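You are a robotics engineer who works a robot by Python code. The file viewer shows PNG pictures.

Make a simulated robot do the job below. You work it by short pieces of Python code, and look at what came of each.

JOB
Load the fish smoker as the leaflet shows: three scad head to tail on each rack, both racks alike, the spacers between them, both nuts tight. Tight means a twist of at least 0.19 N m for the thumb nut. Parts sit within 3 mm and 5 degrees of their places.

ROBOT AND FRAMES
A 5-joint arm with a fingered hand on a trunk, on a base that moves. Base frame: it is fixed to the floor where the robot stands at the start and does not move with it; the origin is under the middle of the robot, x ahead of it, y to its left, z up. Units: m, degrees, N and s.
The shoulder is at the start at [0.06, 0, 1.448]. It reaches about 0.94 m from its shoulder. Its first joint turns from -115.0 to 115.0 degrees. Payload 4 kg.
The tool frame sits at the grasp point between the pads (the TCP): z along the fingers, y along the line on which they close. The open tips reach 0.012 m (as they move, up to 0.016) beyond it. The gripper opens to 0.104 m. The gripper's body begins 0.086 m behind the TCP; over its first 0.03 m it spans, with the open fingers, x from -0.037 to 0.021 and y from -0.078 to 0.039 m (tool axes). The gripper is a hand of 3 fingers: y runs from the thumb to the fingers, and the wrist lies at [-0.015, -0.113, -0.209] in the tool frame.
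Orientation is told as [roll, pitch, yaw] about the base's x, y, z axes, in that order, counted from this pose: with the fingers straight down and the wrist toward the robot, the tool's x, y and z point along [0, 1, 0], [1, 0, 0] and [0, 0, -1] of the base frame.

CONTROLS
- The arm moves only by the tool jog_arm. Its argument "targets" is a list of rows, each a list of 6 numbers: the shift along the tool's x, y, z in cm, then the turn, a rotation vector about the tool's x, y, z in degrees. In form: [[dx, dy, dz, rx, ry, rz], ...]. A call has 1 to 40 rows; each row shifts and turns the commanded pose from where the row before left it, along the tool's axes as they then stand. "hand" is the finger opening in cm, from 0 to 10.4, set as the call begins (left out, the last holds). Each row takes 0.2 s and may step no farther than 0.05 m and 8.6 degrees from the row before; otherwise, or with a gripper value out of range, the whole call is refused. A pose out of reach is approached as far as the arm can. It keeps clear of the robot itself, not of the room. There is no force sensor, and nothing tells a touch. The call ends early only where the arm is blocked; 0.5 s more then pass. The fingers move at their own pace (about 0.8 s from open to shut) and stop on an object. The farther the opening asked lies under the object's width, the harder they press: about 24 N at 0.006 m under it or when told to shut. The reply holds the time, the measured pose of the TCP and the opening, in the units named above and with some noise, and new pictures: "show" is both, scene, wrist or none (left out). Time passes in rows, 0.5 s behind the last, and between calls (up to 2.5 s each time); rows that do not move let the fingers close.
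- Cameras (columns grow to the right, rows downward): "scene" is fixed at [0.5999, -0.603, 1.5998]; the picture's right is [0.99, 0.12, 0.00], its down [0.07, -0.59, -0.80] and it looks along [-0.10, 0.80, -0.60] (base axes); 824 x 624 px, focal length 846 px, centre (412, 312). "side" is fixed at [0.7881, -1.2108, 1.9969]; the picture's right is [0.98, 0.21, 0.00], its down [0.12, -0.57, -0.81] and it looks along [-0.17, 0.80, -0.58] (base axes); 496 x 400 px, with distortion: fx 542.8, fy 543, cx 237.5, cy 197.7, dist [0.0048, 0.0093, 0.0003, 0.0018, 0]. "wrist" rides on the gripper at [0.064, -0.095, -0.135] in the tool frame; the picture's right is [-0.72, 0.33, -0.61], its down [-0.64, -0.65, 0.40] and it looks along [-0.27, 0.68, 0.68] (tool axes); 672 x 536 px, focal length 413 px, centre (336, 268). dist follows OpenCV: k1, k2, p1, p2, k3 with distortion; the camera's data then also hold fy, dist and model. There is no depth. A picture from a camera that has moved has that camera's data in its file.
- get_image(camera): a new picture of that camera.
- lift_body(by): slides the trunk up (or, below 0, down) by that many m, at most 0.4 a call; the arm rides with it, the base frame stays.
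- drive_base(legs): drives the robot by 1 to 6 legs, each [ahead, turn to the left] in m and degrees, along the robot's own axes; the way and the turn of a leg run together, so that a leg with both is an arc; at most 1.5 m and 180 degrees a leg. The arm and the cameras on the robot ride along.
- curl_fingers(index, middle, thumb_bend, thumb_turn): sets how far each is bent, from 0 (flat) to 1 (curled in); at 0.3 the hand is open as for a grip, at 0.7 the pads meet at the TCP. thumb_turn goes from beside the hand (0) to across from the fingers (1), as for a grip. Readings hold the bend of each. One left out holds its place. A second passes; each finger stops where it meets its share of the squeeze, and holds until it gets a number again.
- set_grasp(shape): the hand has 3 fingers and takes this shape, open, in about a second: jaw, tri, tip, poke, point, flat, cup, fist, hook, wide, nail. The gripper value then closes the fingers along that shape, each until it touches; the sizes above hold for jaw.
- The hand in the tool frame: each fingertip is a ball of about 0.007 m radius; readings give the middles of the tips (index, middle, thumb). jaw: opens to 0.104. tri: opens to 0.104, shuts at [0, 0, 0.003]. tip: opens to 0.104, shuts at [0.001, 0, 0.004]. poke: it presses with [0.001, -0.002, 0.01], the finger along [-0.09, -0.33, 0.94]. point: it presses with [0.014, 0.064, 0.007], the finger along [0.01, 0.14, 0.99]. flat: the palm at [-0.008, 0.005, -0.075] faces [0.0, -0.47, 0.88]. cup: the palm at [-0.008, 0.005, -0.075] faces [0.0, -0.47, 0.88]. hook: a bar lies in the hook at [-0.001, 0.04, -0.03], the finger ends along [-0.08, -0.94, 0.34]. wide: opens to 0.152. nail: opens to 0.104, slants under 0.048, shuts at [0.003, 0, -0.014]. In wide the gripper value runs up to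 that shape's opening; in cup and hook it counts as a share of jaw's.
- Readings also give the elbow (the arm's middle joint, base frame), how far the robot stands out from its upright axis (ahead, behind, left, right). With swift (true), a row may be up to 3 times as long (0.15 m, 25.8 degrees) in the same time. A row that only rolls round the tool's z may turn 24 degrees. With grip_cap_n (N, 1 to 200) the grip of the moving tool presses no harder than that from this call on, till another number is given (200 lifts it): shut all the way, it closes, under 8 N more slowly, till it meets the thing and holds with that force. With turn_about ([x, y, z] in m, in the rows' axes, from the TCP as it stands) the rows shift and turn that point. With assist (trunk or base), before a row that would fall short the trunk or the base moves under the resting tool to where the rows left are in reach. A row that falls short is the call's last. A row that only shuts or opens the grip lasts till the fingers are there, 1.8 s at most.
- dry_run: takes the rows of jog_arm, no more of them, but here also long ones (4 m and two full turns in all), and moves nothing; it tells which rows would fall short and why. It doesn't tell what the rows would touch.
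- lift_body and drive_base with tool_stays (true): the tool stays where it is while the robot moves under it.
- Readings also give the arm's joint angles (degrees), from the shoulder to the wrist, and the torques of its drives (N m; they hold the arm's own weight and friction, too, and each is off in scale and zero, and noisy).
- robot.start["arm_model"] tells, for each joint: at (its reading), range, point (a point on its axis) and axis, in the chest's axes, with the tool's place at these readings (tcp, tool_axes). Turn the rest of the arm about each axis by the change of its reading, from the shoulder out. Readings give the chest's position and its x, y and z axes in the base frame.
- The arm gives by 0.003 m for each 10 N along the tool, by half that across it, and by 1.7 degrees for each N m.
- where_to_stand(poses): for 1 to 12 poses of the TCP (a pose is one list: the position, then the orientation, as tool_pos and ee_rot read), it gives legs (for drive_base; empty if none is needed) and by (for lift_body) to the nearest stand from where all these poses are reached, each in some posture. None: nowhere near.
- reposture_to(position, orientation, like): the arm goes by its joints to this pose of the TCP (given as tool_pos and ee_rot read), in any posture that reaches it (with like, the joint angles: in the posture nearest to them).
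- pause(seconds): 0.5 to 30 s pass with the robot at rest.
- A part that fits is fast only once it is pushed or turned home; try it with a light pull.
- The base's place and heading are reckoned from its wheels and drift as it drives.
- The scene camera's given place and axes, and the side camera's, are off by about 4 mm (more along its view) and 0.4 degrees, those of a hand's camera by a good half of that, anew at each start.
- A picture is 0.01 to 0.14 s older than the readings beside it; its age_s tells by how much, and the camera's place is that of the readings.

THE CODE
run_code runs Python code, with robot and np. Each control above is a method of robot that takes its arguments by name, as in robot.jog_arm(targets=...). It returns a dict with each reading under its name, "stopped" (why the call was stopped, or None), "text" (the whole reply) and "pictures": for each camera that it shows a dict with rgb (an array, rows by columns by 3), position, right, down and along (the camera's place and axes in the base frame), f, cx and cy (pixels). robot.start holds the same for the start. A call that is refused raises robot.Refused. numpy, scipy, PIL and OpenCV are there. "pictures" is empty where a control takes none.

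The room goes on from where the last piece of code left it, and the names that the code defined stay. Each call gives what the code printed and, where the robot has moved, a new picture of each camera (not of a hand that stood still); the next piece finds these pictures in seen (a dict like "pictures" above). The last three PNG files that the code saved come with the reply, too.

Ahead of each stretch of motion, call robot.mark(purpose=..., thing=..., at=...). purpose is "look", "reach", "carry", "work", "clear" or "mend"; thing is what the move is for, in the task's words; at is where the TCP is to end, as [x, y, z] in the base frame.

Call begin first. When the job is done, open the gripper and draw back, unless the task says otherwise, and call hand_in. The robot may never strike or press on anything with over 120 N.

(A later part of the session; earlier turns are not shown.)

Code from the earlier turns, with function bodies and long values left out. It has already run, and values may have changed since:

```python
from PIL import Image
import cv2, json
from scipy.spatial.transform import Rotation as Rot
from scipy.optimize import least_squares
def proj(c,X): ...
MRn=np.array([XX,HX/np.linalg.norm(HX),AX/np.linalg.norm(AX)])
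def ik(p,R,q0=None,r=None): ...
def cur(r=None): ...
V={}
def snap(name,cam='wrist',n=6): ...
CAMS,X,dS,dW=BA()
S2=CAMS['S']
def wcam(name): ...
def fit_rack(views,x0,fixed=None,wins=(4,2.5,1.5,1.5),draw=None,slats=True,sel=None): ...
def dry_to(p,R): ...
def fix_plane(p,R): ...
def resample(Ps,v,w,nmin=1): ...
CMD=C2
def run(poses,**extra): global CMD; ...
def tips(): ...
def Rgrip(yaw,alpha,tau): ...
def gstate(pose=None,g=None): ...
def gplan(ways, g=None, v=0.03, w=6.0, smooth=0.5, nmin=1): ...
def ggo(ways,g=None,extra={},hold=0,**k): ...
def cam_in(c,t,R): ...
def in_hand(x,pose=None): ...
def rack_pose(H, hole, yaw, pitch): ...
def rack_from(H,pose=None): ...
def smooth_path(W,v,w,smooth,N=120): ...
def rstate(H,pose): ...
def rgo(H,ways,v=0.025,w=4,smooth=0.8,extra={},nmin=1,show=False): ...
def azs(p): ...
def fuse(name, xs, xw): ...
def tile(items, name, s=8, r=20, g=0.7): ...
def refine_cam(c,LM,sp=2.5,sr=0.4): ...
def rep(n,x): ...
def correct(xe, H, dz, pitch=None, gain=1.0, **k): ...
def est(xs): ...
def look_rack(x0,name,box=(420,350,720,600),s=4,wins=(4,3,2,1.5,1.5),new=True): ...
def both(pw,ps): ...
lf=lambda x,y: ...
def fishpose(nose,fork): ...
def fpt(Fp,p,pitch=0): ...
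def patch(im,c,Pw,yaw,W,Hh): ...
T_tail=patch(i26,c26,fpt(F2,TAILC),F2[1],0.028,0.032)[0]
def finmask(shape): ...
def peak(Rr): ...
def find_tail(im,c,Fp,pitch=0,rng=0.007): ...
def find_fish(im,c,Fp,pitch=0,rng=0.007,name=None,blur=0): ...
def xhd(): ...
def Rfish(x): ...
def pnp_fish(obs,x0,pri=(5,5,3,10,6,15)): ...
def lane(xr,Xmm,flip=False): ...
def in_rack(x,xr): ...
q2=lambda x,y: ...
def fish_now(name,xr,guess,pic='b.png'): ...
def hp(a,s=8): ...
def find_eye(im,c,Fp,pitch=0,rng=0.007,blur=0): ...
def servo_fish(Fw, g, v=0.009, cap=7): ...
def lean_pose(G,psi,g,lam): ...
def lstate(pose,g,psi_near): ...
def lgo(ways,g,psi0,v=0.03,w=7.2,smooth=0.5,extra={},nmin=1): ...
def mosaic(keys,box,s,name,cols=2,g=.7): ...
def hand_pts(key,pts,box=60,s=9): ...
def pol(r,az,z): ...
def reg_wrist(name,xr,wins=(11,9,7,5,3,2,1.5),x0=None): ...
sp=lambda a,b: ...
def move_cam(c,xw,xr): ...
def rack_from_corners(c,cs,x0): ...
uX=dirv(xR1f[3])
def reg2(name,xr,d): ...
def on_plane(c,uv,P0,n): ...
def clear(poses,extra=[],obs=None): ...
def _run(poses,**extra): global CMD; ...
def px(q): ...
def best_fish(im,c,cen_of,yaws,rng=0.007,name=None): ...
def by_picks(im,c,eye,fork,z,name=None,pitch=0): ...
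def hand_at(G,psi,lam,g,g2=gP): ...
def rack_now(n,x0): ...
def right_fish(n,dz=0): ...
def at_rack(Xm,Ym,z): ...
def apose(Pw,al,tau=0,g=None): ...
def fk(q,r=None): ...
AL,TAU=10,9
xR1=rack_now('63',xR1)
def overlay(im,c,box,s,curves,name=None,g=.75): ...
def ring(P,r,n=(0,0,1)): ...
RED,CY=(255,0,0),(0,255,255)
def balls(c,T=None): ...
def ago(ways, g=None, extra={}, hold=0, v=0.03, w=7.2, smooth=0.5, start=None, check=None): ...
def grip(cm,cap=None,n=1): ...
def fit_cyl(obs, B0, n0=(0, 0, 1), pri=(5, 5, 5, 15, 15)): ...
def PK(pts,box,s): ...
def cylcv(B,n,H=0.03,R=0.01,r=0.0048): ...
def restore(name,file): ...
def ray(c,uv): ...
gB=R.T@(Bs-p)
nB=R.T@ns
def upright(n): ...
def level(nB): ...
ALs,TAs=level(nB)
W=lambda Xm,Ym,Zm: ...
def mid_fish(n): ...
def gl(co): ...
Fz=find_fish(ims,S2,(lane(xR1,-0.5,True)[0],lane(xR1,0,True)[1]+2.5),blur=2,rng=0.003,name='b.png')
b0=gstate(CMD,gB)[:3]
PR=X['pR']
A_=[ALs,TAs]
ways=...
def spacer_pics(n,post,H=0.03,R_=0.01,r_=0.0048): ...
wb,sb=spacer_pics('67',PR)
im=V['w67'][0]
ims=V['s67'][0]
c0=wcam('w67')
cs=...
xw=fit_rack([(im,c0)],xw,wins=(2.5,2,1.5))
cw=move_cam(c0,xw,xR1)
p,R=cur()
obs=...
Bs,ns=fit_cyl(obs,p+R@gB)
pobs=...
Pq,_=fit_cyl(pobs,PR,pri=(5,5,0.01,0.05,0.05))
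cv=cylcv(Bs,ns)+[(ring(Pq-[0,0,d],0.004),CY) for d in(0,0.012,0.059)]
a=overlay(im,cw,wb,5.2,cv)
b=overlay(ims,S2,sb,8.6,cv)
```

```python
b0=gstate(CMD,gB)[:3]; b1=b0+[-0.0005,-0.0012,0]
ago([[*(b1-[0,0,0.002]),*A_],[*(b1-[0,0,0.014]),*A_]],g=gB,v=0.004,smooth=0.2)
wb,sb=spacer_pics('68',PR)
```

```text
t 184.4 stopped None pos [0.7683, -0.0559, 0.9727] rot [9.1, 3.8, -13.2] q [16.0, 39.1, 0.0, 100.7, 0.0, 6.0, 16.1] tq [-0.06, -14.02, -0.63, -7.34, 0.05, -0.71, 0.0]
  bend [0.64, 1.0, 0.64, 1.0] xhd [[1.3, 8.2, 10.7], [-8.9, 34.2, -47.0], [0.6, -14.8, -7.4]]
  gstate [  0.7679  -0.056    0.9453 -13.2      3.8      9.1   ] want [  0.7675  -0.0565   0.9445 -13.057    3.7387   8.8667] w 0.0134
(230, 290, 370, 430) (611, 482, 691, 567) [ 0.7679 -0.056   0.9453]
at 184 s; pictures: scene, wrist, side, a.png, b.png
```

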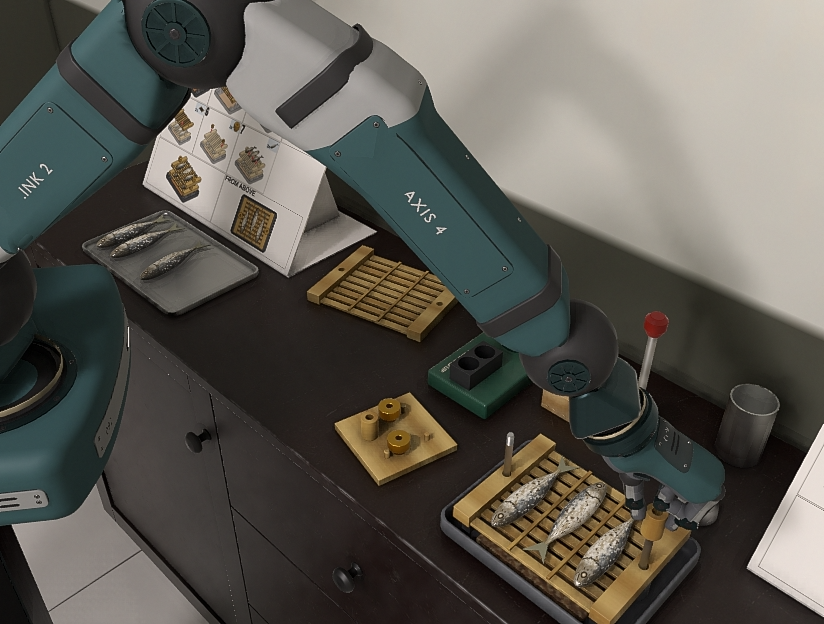

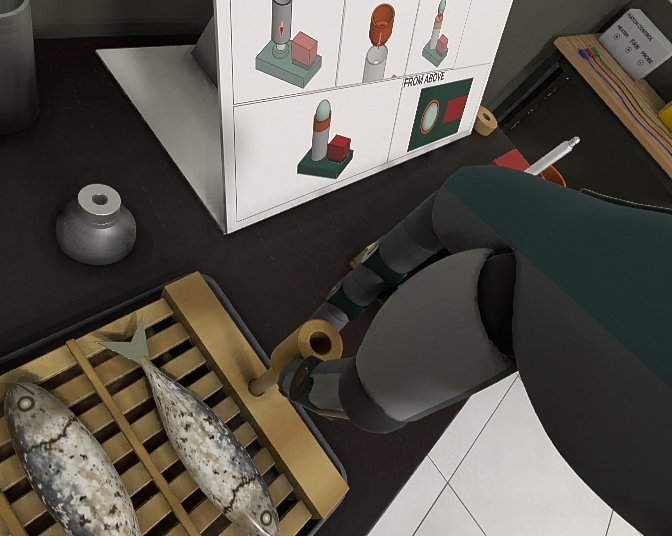

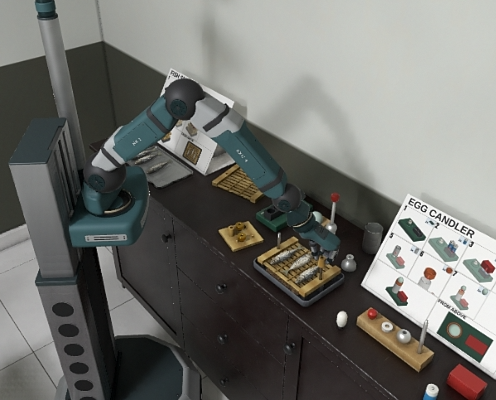

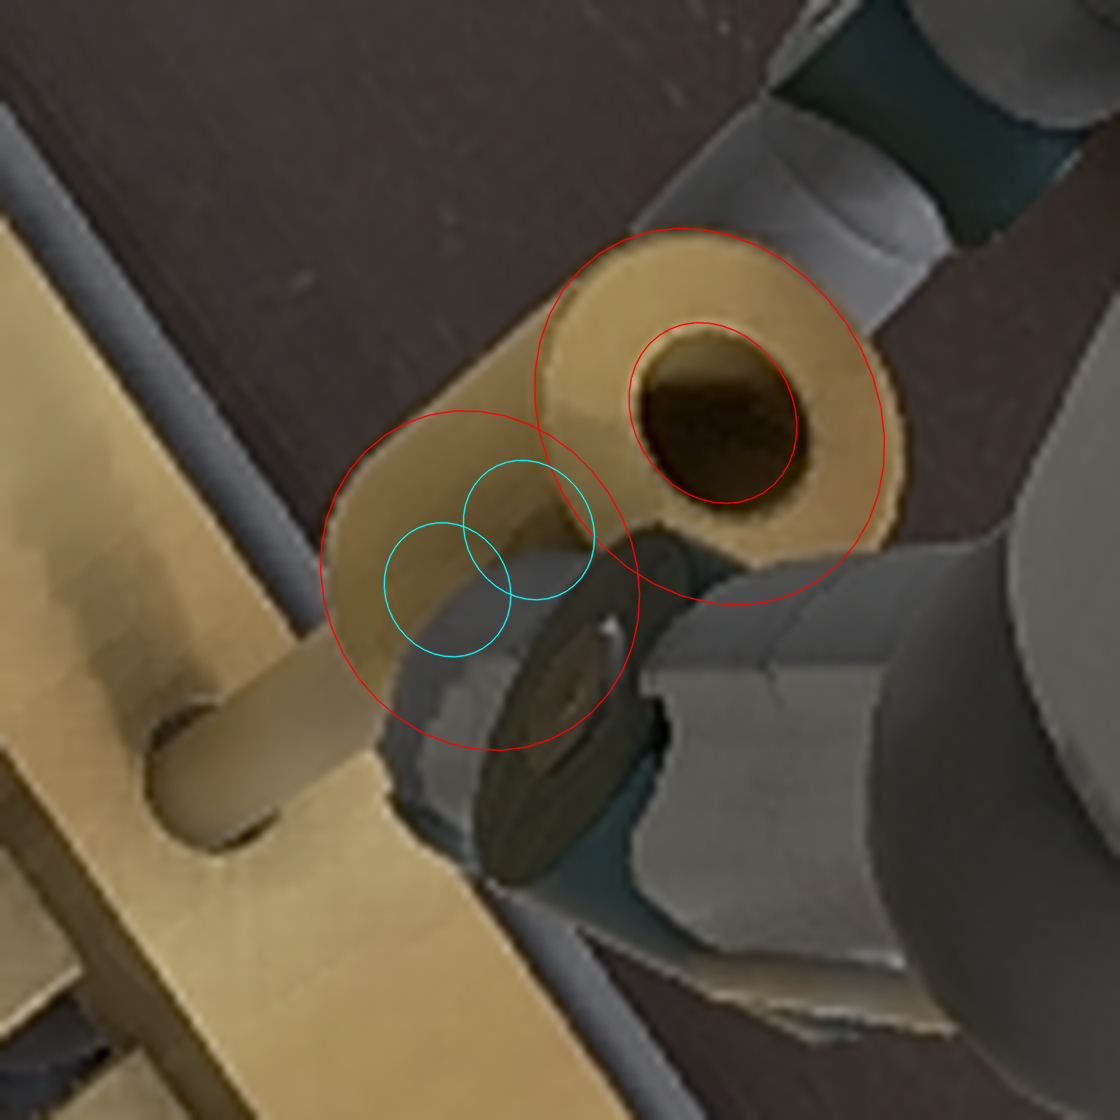

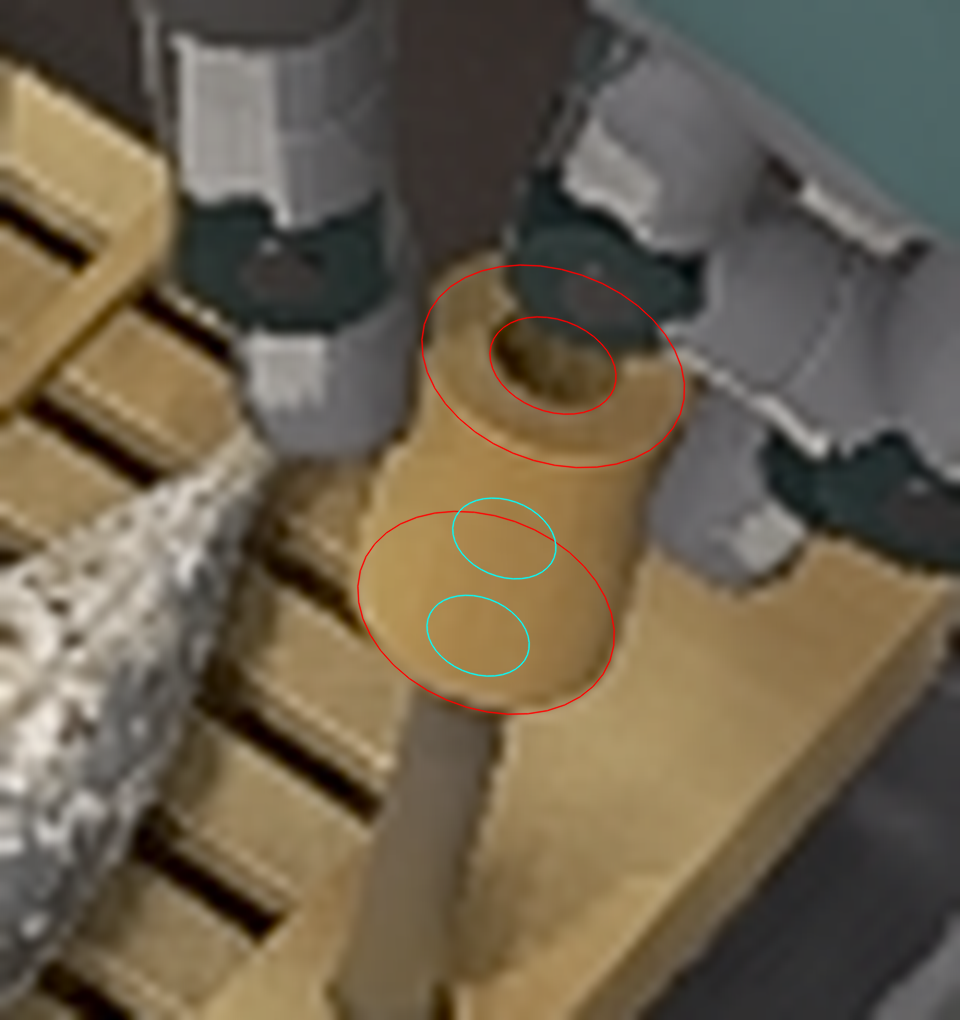

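```python
b1=gstate(CMD,gB)[:3]
ago([[b1[0]+0.0002,b1[1]+0.0002,0.8943+0.0002,*A_]],g=gB,v=0.009)
wb,sb=spacer_pics('69',PR)
```

```text
t 186.0 stopped None pos [0.7677, -0.0573, 0.9226] rot [8.8, 3.7, -13.2] q [16.2, 45.1, 0.0, 100.0, 0.0, 0.7, 16.0] tq [1.11, -14.82, -0.51, -6.68, 0.0, -0.7, -0.05]
  bend [0.64, 1.0, 0.64, 1.0] xhd [[1.3, 8.2, 10.7], [-8.9, 34.2, -47.0], [0.8, -15.4, -8.3]]
  gstate [  0.7673  -0.0576   0.8952 -13.2      3.7      8.8   ] want [  0.7677  -0.0563   0.8945 -13.0288   3.7387   8.8667] w 0.0133
(230, 290, 370, 430) (602, 516, 682, 601) [ 0.7673 -0.0576  0.8952]
at 186 s; pictures: scene, wrist, side, a.png, b.png
```

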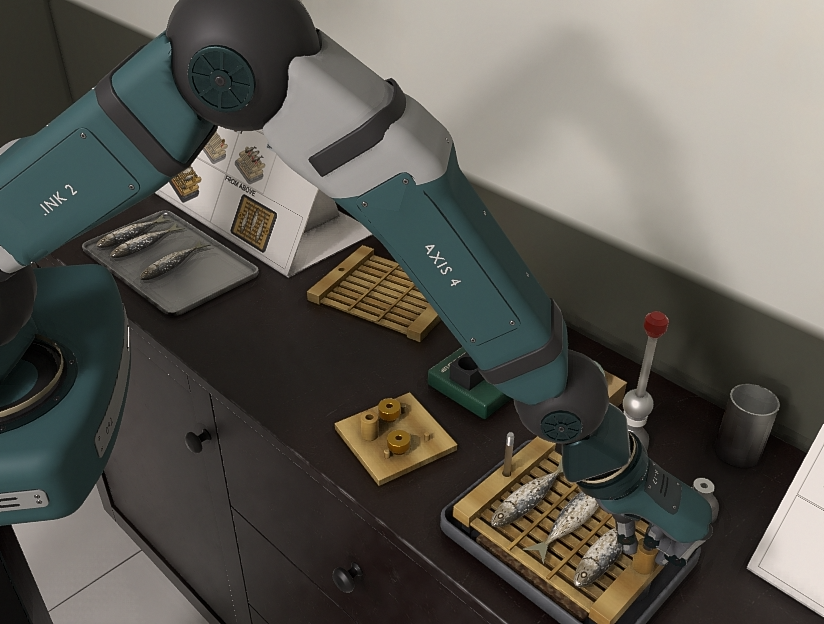

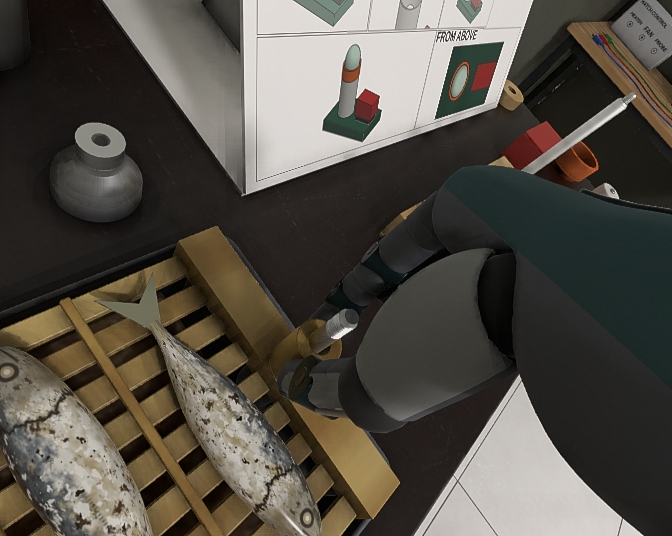

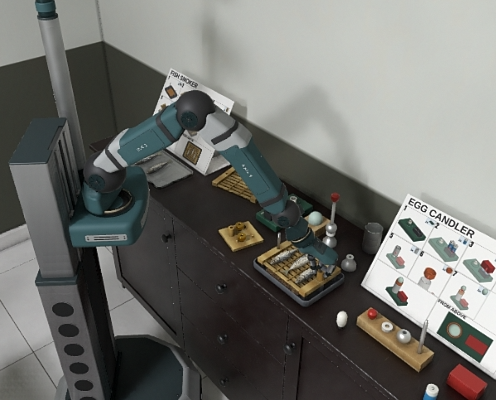

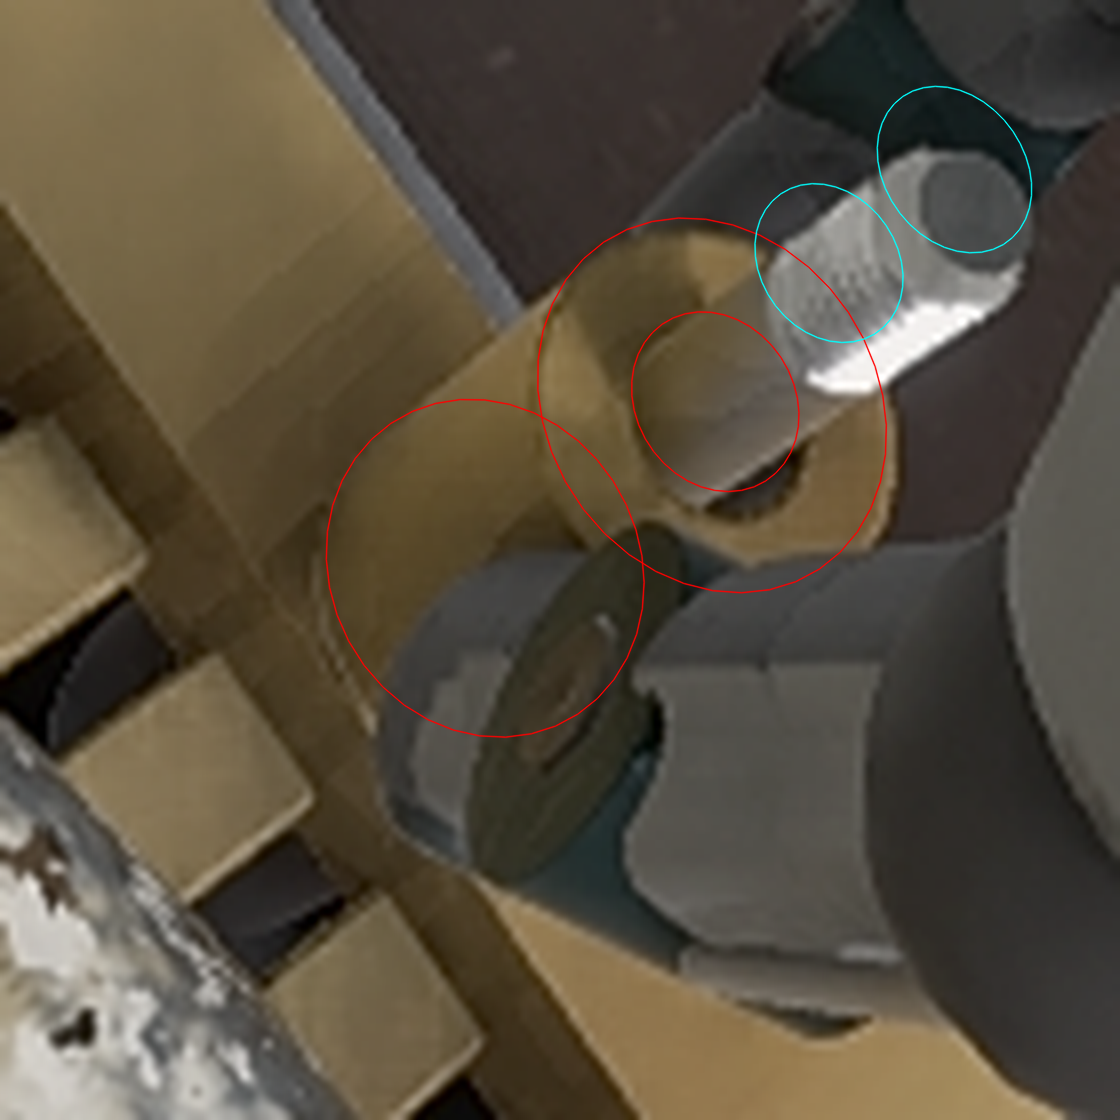

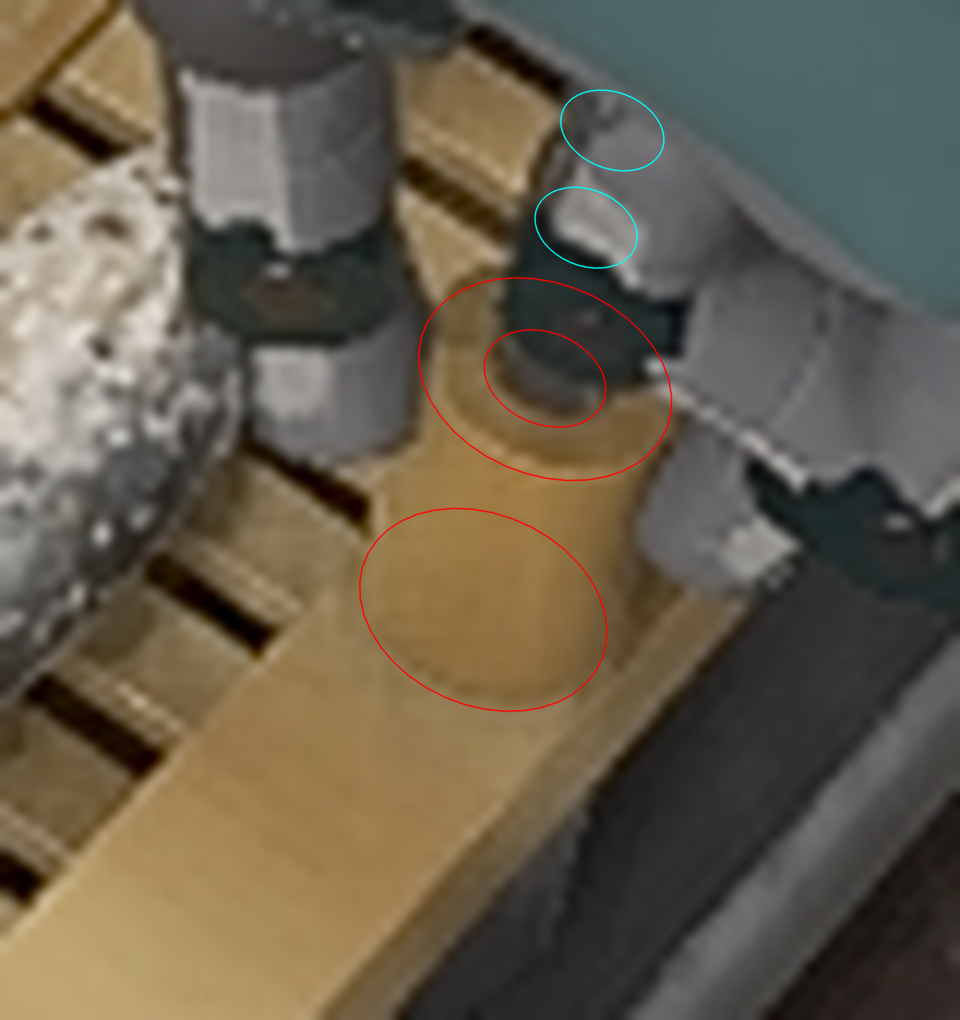

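```python
robot.mark(purpose='clear',thing='first spacer',at=[0.768,-0.056,0.98])
grip(3.2,200)
t0=gstate(CMD)[:3]; PS=X['sp1'].copy(); PS[2]=0.8812
robot.mark(purpose='reach',thing='second spacer',at=[float(v) for v in apose(PS,AL,TAU)[0]])
ways=[[t0[0],t0[1],t0[2]+0.025,*A_],[t0[0]-0.002,t0[1],0.98,*A_],[0.64,0.0,0.99,AL,7],[0.52,0.09,0.95,AL,TAU],[PS[0]+0.004,PS[1]+0.001,0.912,AL,TAU],[PS[0],PS[1]-0.0008,0.898,AL,TAU]]
ps=ago(ways,check=[],v=0.028,smooth=0.35); print(max(ik(*q)[0][3] for q in ps[-5:]))
ago(ways,v=0.028,smooth=0.35)
im,c=snap('w70'); ims,_=snap('s70','scene',8)
cv=[(ring(X['sp1'],r),RED) for r in (0.01,0.0048)]
cw=wcam('w70'); overlay(im,cw,(200,250,390,450),5,cv+balls(cw),'a.png'); overlay(ims,S2,(330,375,430,460),10,cv+balls(S2),'b.png')
```

```text
t 187.5 stopped None pos [0.7676, -0.0574, 0.9227] rot [8.8, 3.6, -13.2] q [16.2, 45.1, 0.0, 100.0, 0.0, 0.7, 16.0] tq [0.64, -14.22, -0.65, -6.82, 0.02, -0.61, -0.05]
  bend [0.56, 0.94, 0.58, 1.0] xhd [[0.0, 17.4, 17.5], [-8.7, 26.2, -40.1], [0.5, -21.2, -12.4]]
  width 0.0305 [[0.0, 24.4, 3.5], [-8.7, -3.2, -47.8], [0.5, -24.4, 2.8]]
17 {'leaf': (np.float64(355.8), 16), 'rod': (np.float64(151.7), 0), 'posts': (np.float64(1.1), 0)}
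144.73531435222841
t 191.4 stopped None pos [0.4646, 0.123, 0.9019] rot [9.9, 9.0, 12.6] q [-13.3, 28.9, 0.0, 144.8, 0.0, -23.1, 20.3] tq [0.03, -9.2, -0.77, -2.95, 0.01, -0.48, -0.01]
  bend [0.56, 0.93, 0.58, 1.0] xhd [[-0.3, 15.6, 16.9], [-8.1, 25.2, -40.1], [0.5, -21.2, -12.4]]
  gstate [ 0.4632  0.123   0.8985 12.6     9.      9.9   ] want [ 0.4634  0.1239  0.898  12.6181  9.     10.    ] w 0.0304
at 191 s; pictures: scene, wrist, side, a.png, b.png
```

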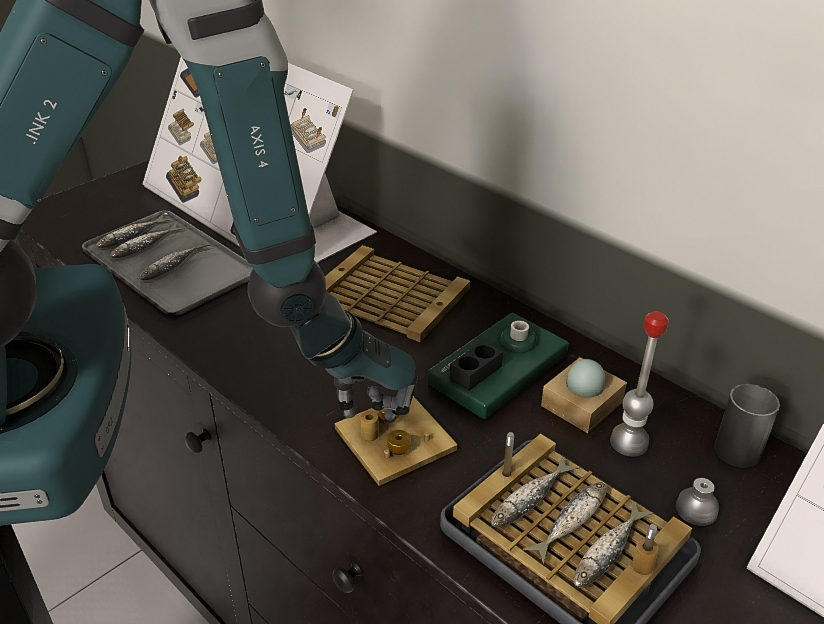

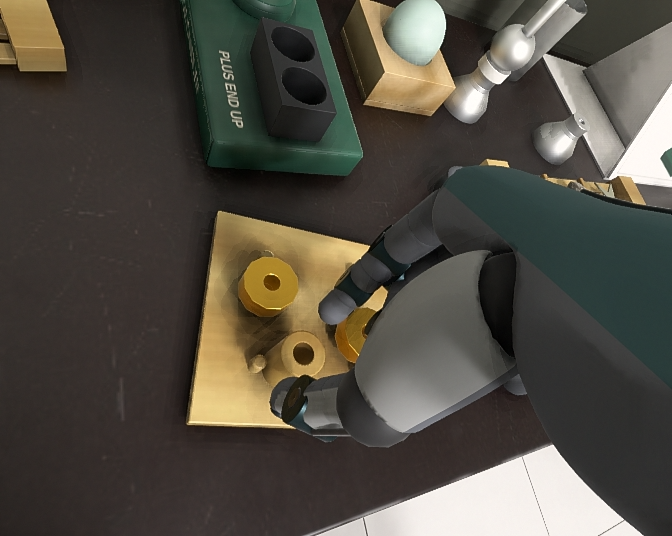

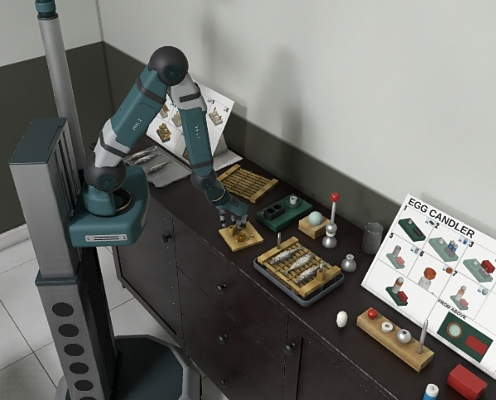

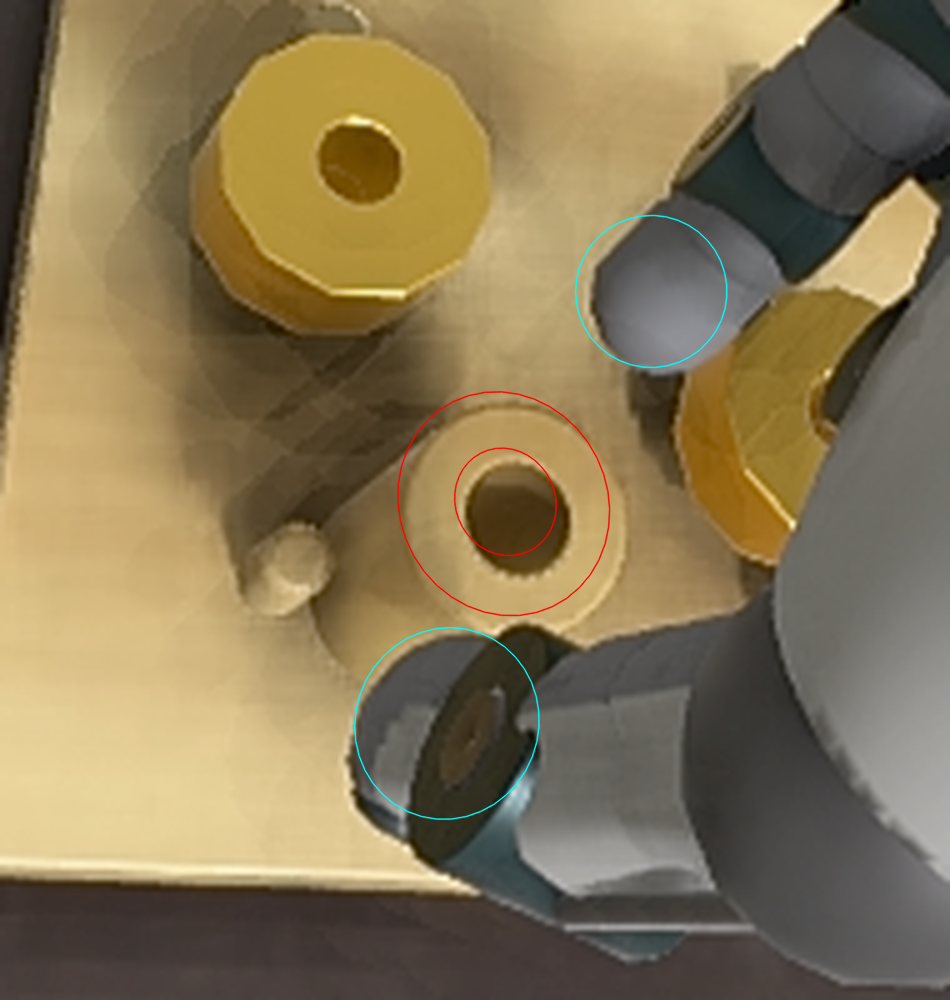

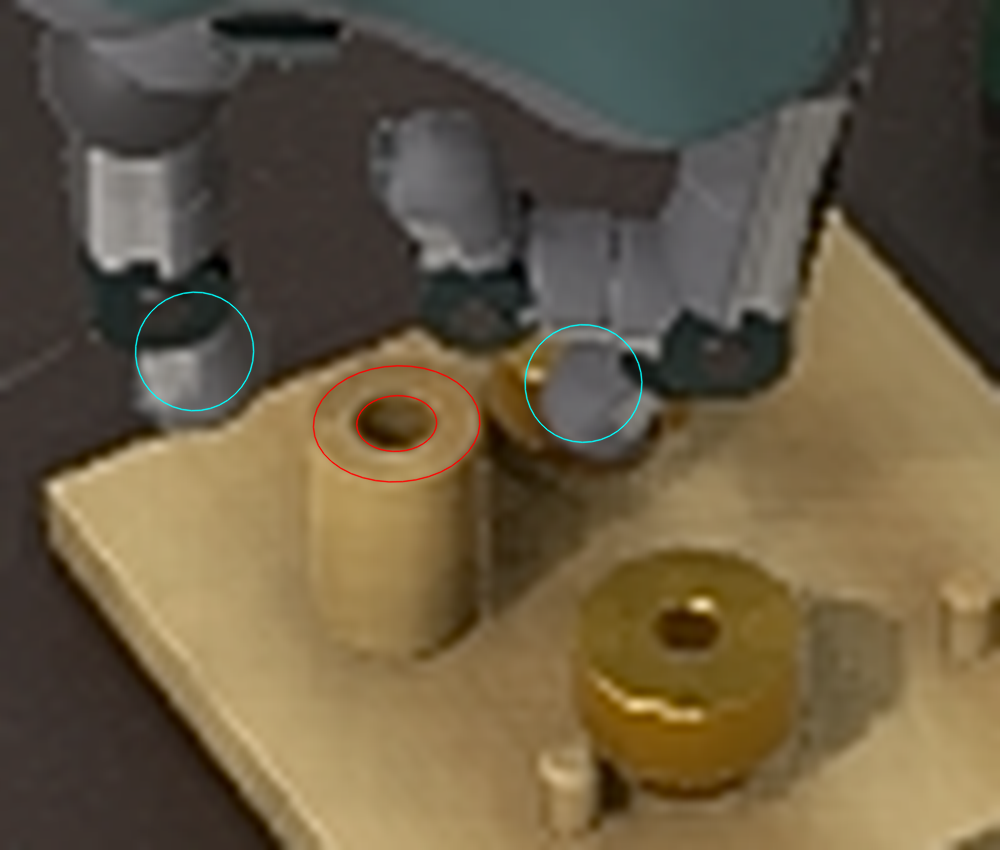

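```python
ago([[PS[0],PS[1]-0.0002,PS[2],AL,TAU]],v=0.01)
r=grip(0,8)
assert 0.011<r['width']<0.022
snap('w71'); snap('s71','scene',4)
PL=X['pL']; robot.mark(purpose='carry',thing='second spacer onto the left post',at=[float(PL[0]),float(PL[1]),0.921])
b0=gstate(CMD,gB)[:3]
ways=[[b0[0]+0.001,b0[1],b0[2]+0.03,AL,TAU],[0.52,0.10,0.94,9.5,7],[0.60,0.062,0.975,*A_],[PL[0],PL[1],0.972,*A_],[PL[0],PL[1],0.9535+0.006,*A_]]
ps=ago(ways,g=gB,check=[],v=0.022,smooth=0.35); print(max(ik(*q)[0][3] for q in ps[:5]))
ago(ways,g=gB,v=0.022,smooth=0.35)
wb,sb=spacer_pics('72',PL)
```

```text
t 192.3 stopped None pos [0.4646, 0.1243, 0.8842] rot [10.0, 9.0, 12.6] q [-13.4, 33.0, 0.0, 143.7, 0.0, -26.1, 20.4] tq [0.86, -9.08, -0.62, -2.31, 0.09, -0.61, -0.1]
  bend [0.56, 0.93, 0.58, 1.0] xhd [[-0.3, 15.6, 16.9], [-8.1, 25.2, -40.1], [0.5, -21.2, -12.4]]
  gstate [ 0.4632  0.1243  0.8808 12.6     9.     10.    ] want [ 0.4634  0.1245  0.8812 12.6793  9.     10.    ] w 0.0304
t 193.8 stopped None pos [0.4647, 0.1242, 0.8842] rot [10.0, 9.0, 12.6] q [-13.4, 33.0, 0.0, 143.7, 0.0, -26.1, 20.4] tq [0.2, -9.67, -0.45, -2.21, 0.06, -0.53, -0.04]
  bend [0.65, 0.96, 0.63, 1.0] xhd [[0.0, 8.4, 10.1], [-9.2, 28.5, -43.9], [-0.2, -15.5, -7.7]]
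  width 0.0132 [[0.0, 12.8, 3.0], [-9.2, -3.6, -52.2], [-0.2, -17.0, 3.2]]
12 {'leaf': (np.float64(354.9), 0), 'rod': (np.float64(134.2), 11), 'posts': (np.float64(22.7), 11)}
144.80348148322466
t 196.7 stopped None pos [0.6297, 0.05, 0.9868] rot [8.9, 3.8, -0.3] q [3.4, 23.4, 0.0, 126.4, 0.0, -4.1, 15.7] tq [0.68, -10.46, -0.54, -6.25, 0.04, -0.72, -0.05]
  bend [0.65, 1.0, 0.64, 1.0] xhd [[0.0, 8.4, 10.1], [-8.5, 33.2, -47.1], [-0.2, -15.5, -7.7]]
  gstate [ 0.6293  0.0497  0.9594 -0.3     3.8     8.9   ] want [ 0.6296  0.0509  0.9595 -0.376   3.7387  8.8667] w 0.0131
(230, 290, 370, 430) (470, 381, 550, 466) [0.6293 0.0497 0.9594]
at 197 s; pictures: scene, wrist, side, a.png, b.png
```

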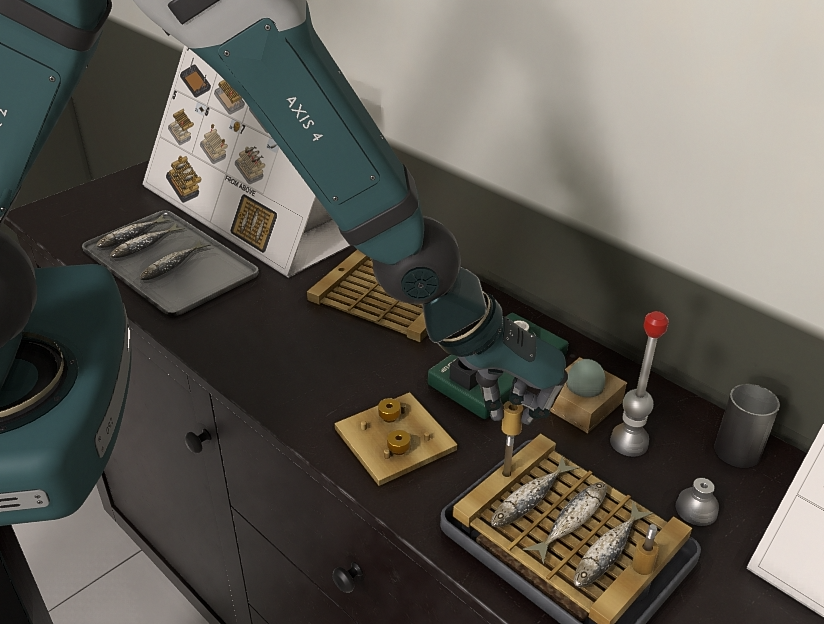

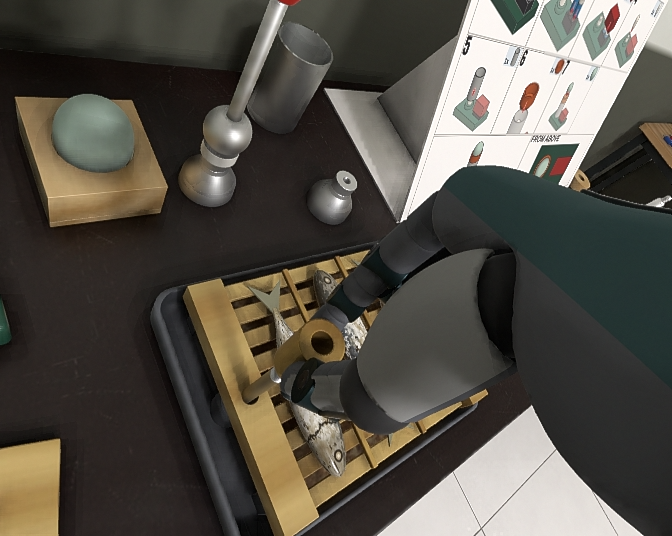

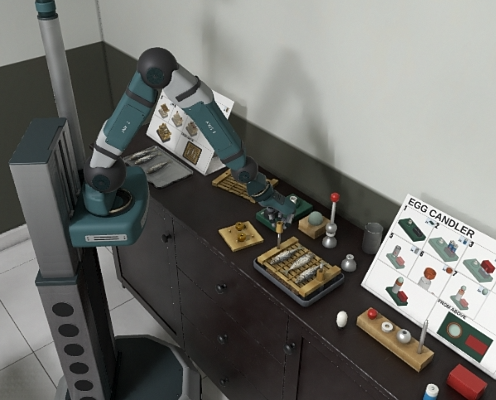

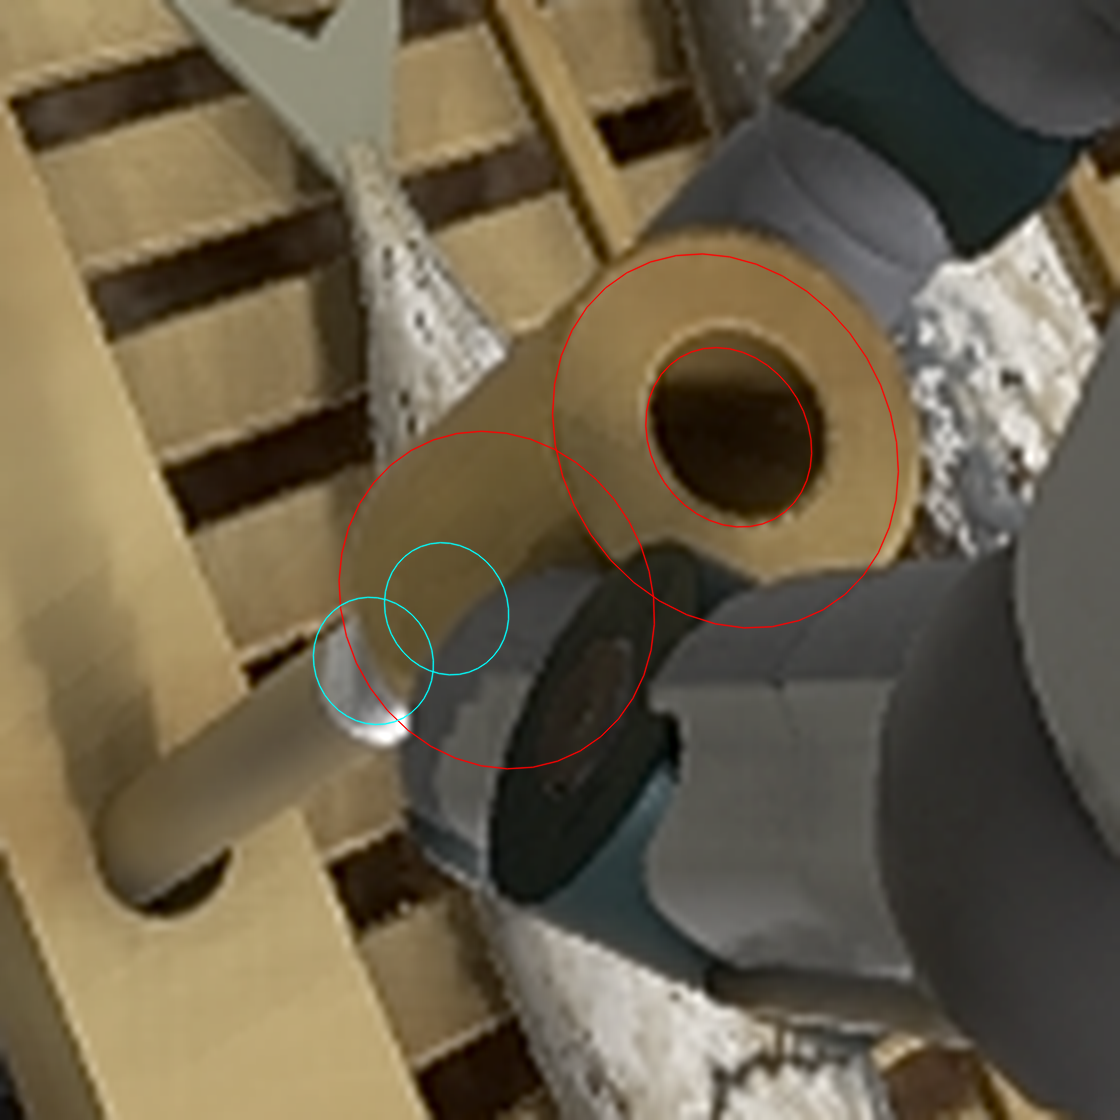

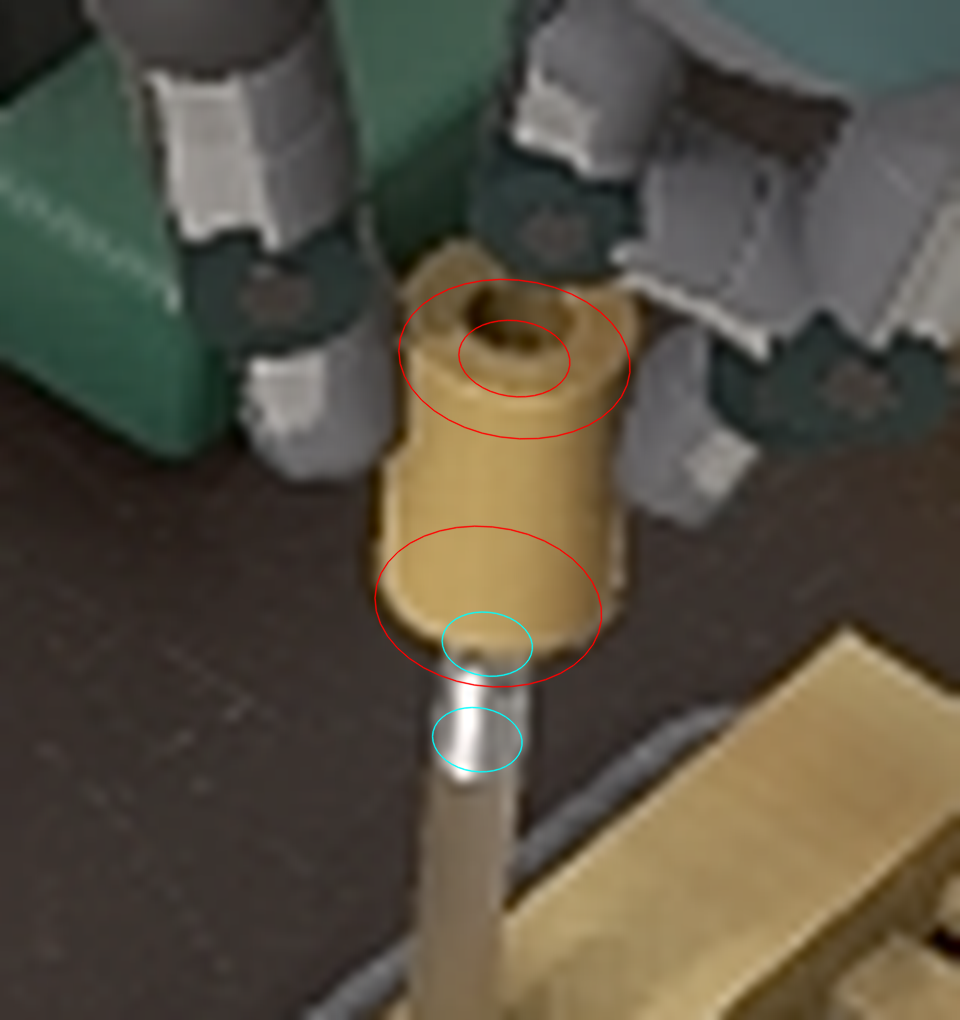

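```python
def nudge_cam(c,y):
    Q=Rot.from_rotvec(np.radians(y[0]*np.array(c['right'])+y[1]*np.array(c['down']))).as_matrix(); o=dict(c)
    for k in['right','down','along']: o[k]=Q@np.array(c[k])
    o['position']=np.array(c['position'])+np.array(y[2:5])*1e-3; return o
def res_cyl(c,B,n,kind,h,rad,U,sg):
    r=[]
    for uv in U:
        o,d=ray(c,uv)
        if kind=='ring':
            C=B+n*h; q=o+d*((C-o)@n)/(d@n)-C; e=np.linalg.norm(q)-rad; t=np.cross(n,q); m=np.cross(t,d); m/=np.linalg.norm(m); r.append(e*abs(m@q)/np.linalg.norm(q)*1000/sg)
        else:
            m=np.cross(d,n); r.append((abs((B-o)@m)/np.linalg.norm(m)-rad)*1000/sg)
    return r
def on_post(cw,wobs,sobs,wpost,spost,B0,post):
    Z=np.array([0,0,1.])
    def un(y):
        n=Z+[np.tan(np.radians(y[3])),np.tan(np.radians(y[4])),0]; return B0+y[:3]*1e-3,n/np.linalg.norm(n),nudge_cam(cw,y[5:10]),nudge_cam(S2,[0,y[10],0,0,0])
    def f(y):
        B,n,c1,c2=un(y); r=[]
        for c_,O,Pp in((c1,wobs,wpost),(c2,sobs,spost)):
            for kind,h,rad,U,sg in O: r+=res_cyl(c_,B,n,kind,h,rad*(1+y[11]*0.01),U,sg)
            r+=res_cyl(c_,post,Z,'side',0,0.004,Pp,0.3)
        return np.r_[r,y/np.array([6,6,6,15,15,0.4,0.4,2,2,2,0.03,2])]
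    s=least_squares(f,np.zeros(12),loss='soft_l1'); B,n,c1,c2=un(s.x); cov=np.linalg.inv(s.jac.T@s.jac)
    print('rms',np.sqrt(np.mean(s.fun[:-12]**2)).round(2),'bottom - post top',((B-post)*1000).round(2),'tilt',np.degrees(n[:2]).round(1),'sd',np.sqrt(np.diag(cov))[:5].round(2),'nuis',s.x[5:].round(2)); return B,n,c1,c2
im=V['w72'][0]; ims=V['s72'][0]; p,R=cur()
wobs=[('ring',0.03,0.0048,PK([(648,400),(675,345),(725,329),(785,355),(826,430),(808,495),(750,519),(685,485)],wb,8),.3),('ring',0.03,0.01,PK([(560,370),(600,285),(650,240),(720,230),(810,265),(885,340),(920,450),(900,550),(585,520)],wb,8),.3),
('side',0,0.01,PK([(500,362),(420,440),(545,320)],wb,8),.3),('ring',0,0.01,PK([(350,540),(350,600),(375,665),(405,695)],wb,8),.3)]
sobs=[('side',0,0.01,PK([(386,470),(379,540),(622,520)],sb,12),.4),('ring',0.03,0.01,PK([(400,300),(450,242),(640,310),(590,385),(520,400),(440,372)],sb,12),.6),('ring',0,0.01,PK([(378,570),(400,615),(450,645),(540,655),(590,635),(612,595)],sb,12),.4)]
Bs,ns,c1,c2=on_post(wcam('w72'),wobs,sobs,PK([(300,668),(170,757),(350,768),(235,845)],wb,8),PK([(432,740),(417,950),(522,740),(505,900)],sb,12),p+R@gB,PL)
cv=cylcv(Bs,ns)+[(ring(PL-[0,0,d],0.004),CY) for d in(0,0.012,0.059)]
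a=overlay(im,c1,wb,5.2,cv); b=overlay(ims,c2,sb,8.6,cv); Image.fromarray(np.hstack([a[:720],b[:720]])).save('a.png')
print(level(R.T@ns))
```

```text
rms 0.66 bottom - post top [ 0.12 -0.39  9.12] tilt [-0.9  1.4] sd [0.25 0.48 0.53 0.65 0.62] nuis [-0.02 -0.03  0.36  1.04  0.96 -0.    3.83]
[10.2668  4.6841]
at 197 s; pictures: a.png
```

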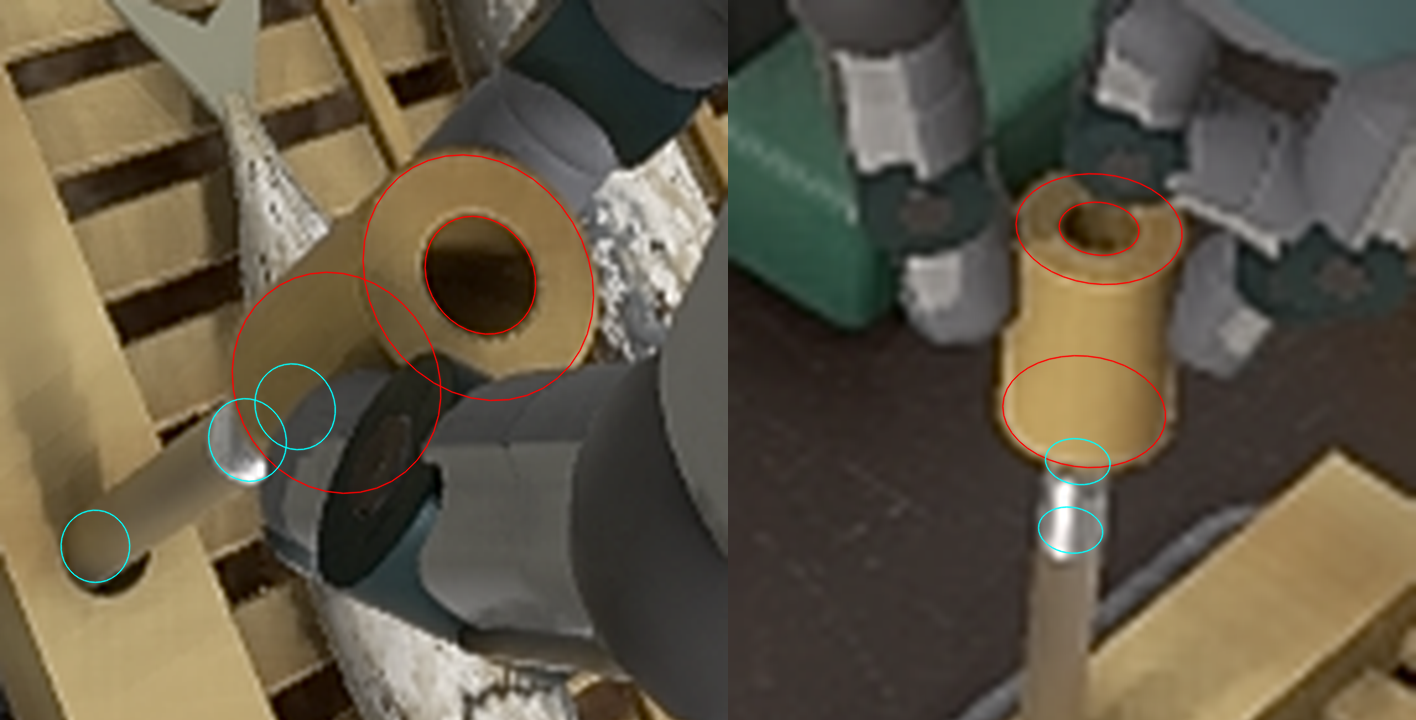

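```python
p,R=cur(); gB=R.T@(Bs-p); nB=R.T@ns; A_=[9.6,4.2]
b0=gstate(CMD,gB)[:3]; b1=b0+[0,0.0001,0]; zoff=b0[2]-Bs[2]; print(b0,zoff)
ago([[*(b1-[0,0,0.005]),*A_],[*(b1-[0,0,0.018]),*A_]],g=gB,v=0.005,smooth=0.2)
im2,_=snap('w73')
def shift(a,b,box,m=8):
    A0=a[box[1]:box[3],box[0]:box[2]].astype(np.float32).mean(2); B0=b[box[1]-m:box[3]+m,box[0]-m:box[2]+m].astype(np.float32).mean(2)
    i,j,mx=peak(cv2.matchTemplate(B0,A0,cv2.TM_CCOEFF_NORMED)); return np.array([i-m,j-m]),mx
d,mx=shift(im,im2,(306,326,338,358)); print(d,mx)
if np.linalg.norm(d)<3 and mx>0.8:
    ago([[b1[0]+0.0001,b1[1]+0.0001,0.8943+zoff+0.0003,*A_]],g=gB,v=0.009)
wb,sb=spacer_pics('74',PL)
```

```text
[0.63   0.0517 0.9627] 0.0001273398665618819
t 197.9 stopped None pos [0.6298, 0.0507, 0.9686] rot [9.7, 3.8, -1.6] q [3.6, 26.3, 0.0, 126.5, 0.0, -7.1, 17.2] tq [0.22, -10.43, -0.59, -5.76, 0.06, -0.77, 0.04]
  bend [0.65, 1.0, 0.64, 1.0] xhd [[0.0, 8.4, 10.1], [-8.5, 33.2, -47.1], [-0.2, -15.5, -7.7]]
  gstate [ 0.6299  0.0515  0.9444 -1.6     3.8     9.7   ] want [ 0.63    0.0518  0.9447 -1.6268  4.2     9.6   ] w 0.0131
[ 0.0207 -0.0617] 0.9972780346870422
t 199.4 stopped None pos [0.6292, 0.0493, 0.9187] rot [9.7, 3.8, -1.6] q [3.6, 34.1, 0.0, 125.8, 0.0, -14.1, 17.2] tq [0.88, -10.52, -0.42, -3.6, 0.08, -0.44, -0.03]
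  bend [0.65, 1.0, 0.64, 1.0] xhd [[0.0, 8.4, 10.1], [-7.5, 33.8, -48.0], [-0.2, -15.5, -7.7]]
  gstate [ 0.6293  0.0501  0.8945 -1.6     3.8     9.7   ] want [ 0.6301  0.0519  0.8947 -1.6293  4.2     9.6   ] w 0.013
(230, 290, 370, 430) (466, 423, 546, 508) [0.6293 0.0501 0.8945]
at 199 s; pictures: scene, wrist, side, a.png, b.png
```

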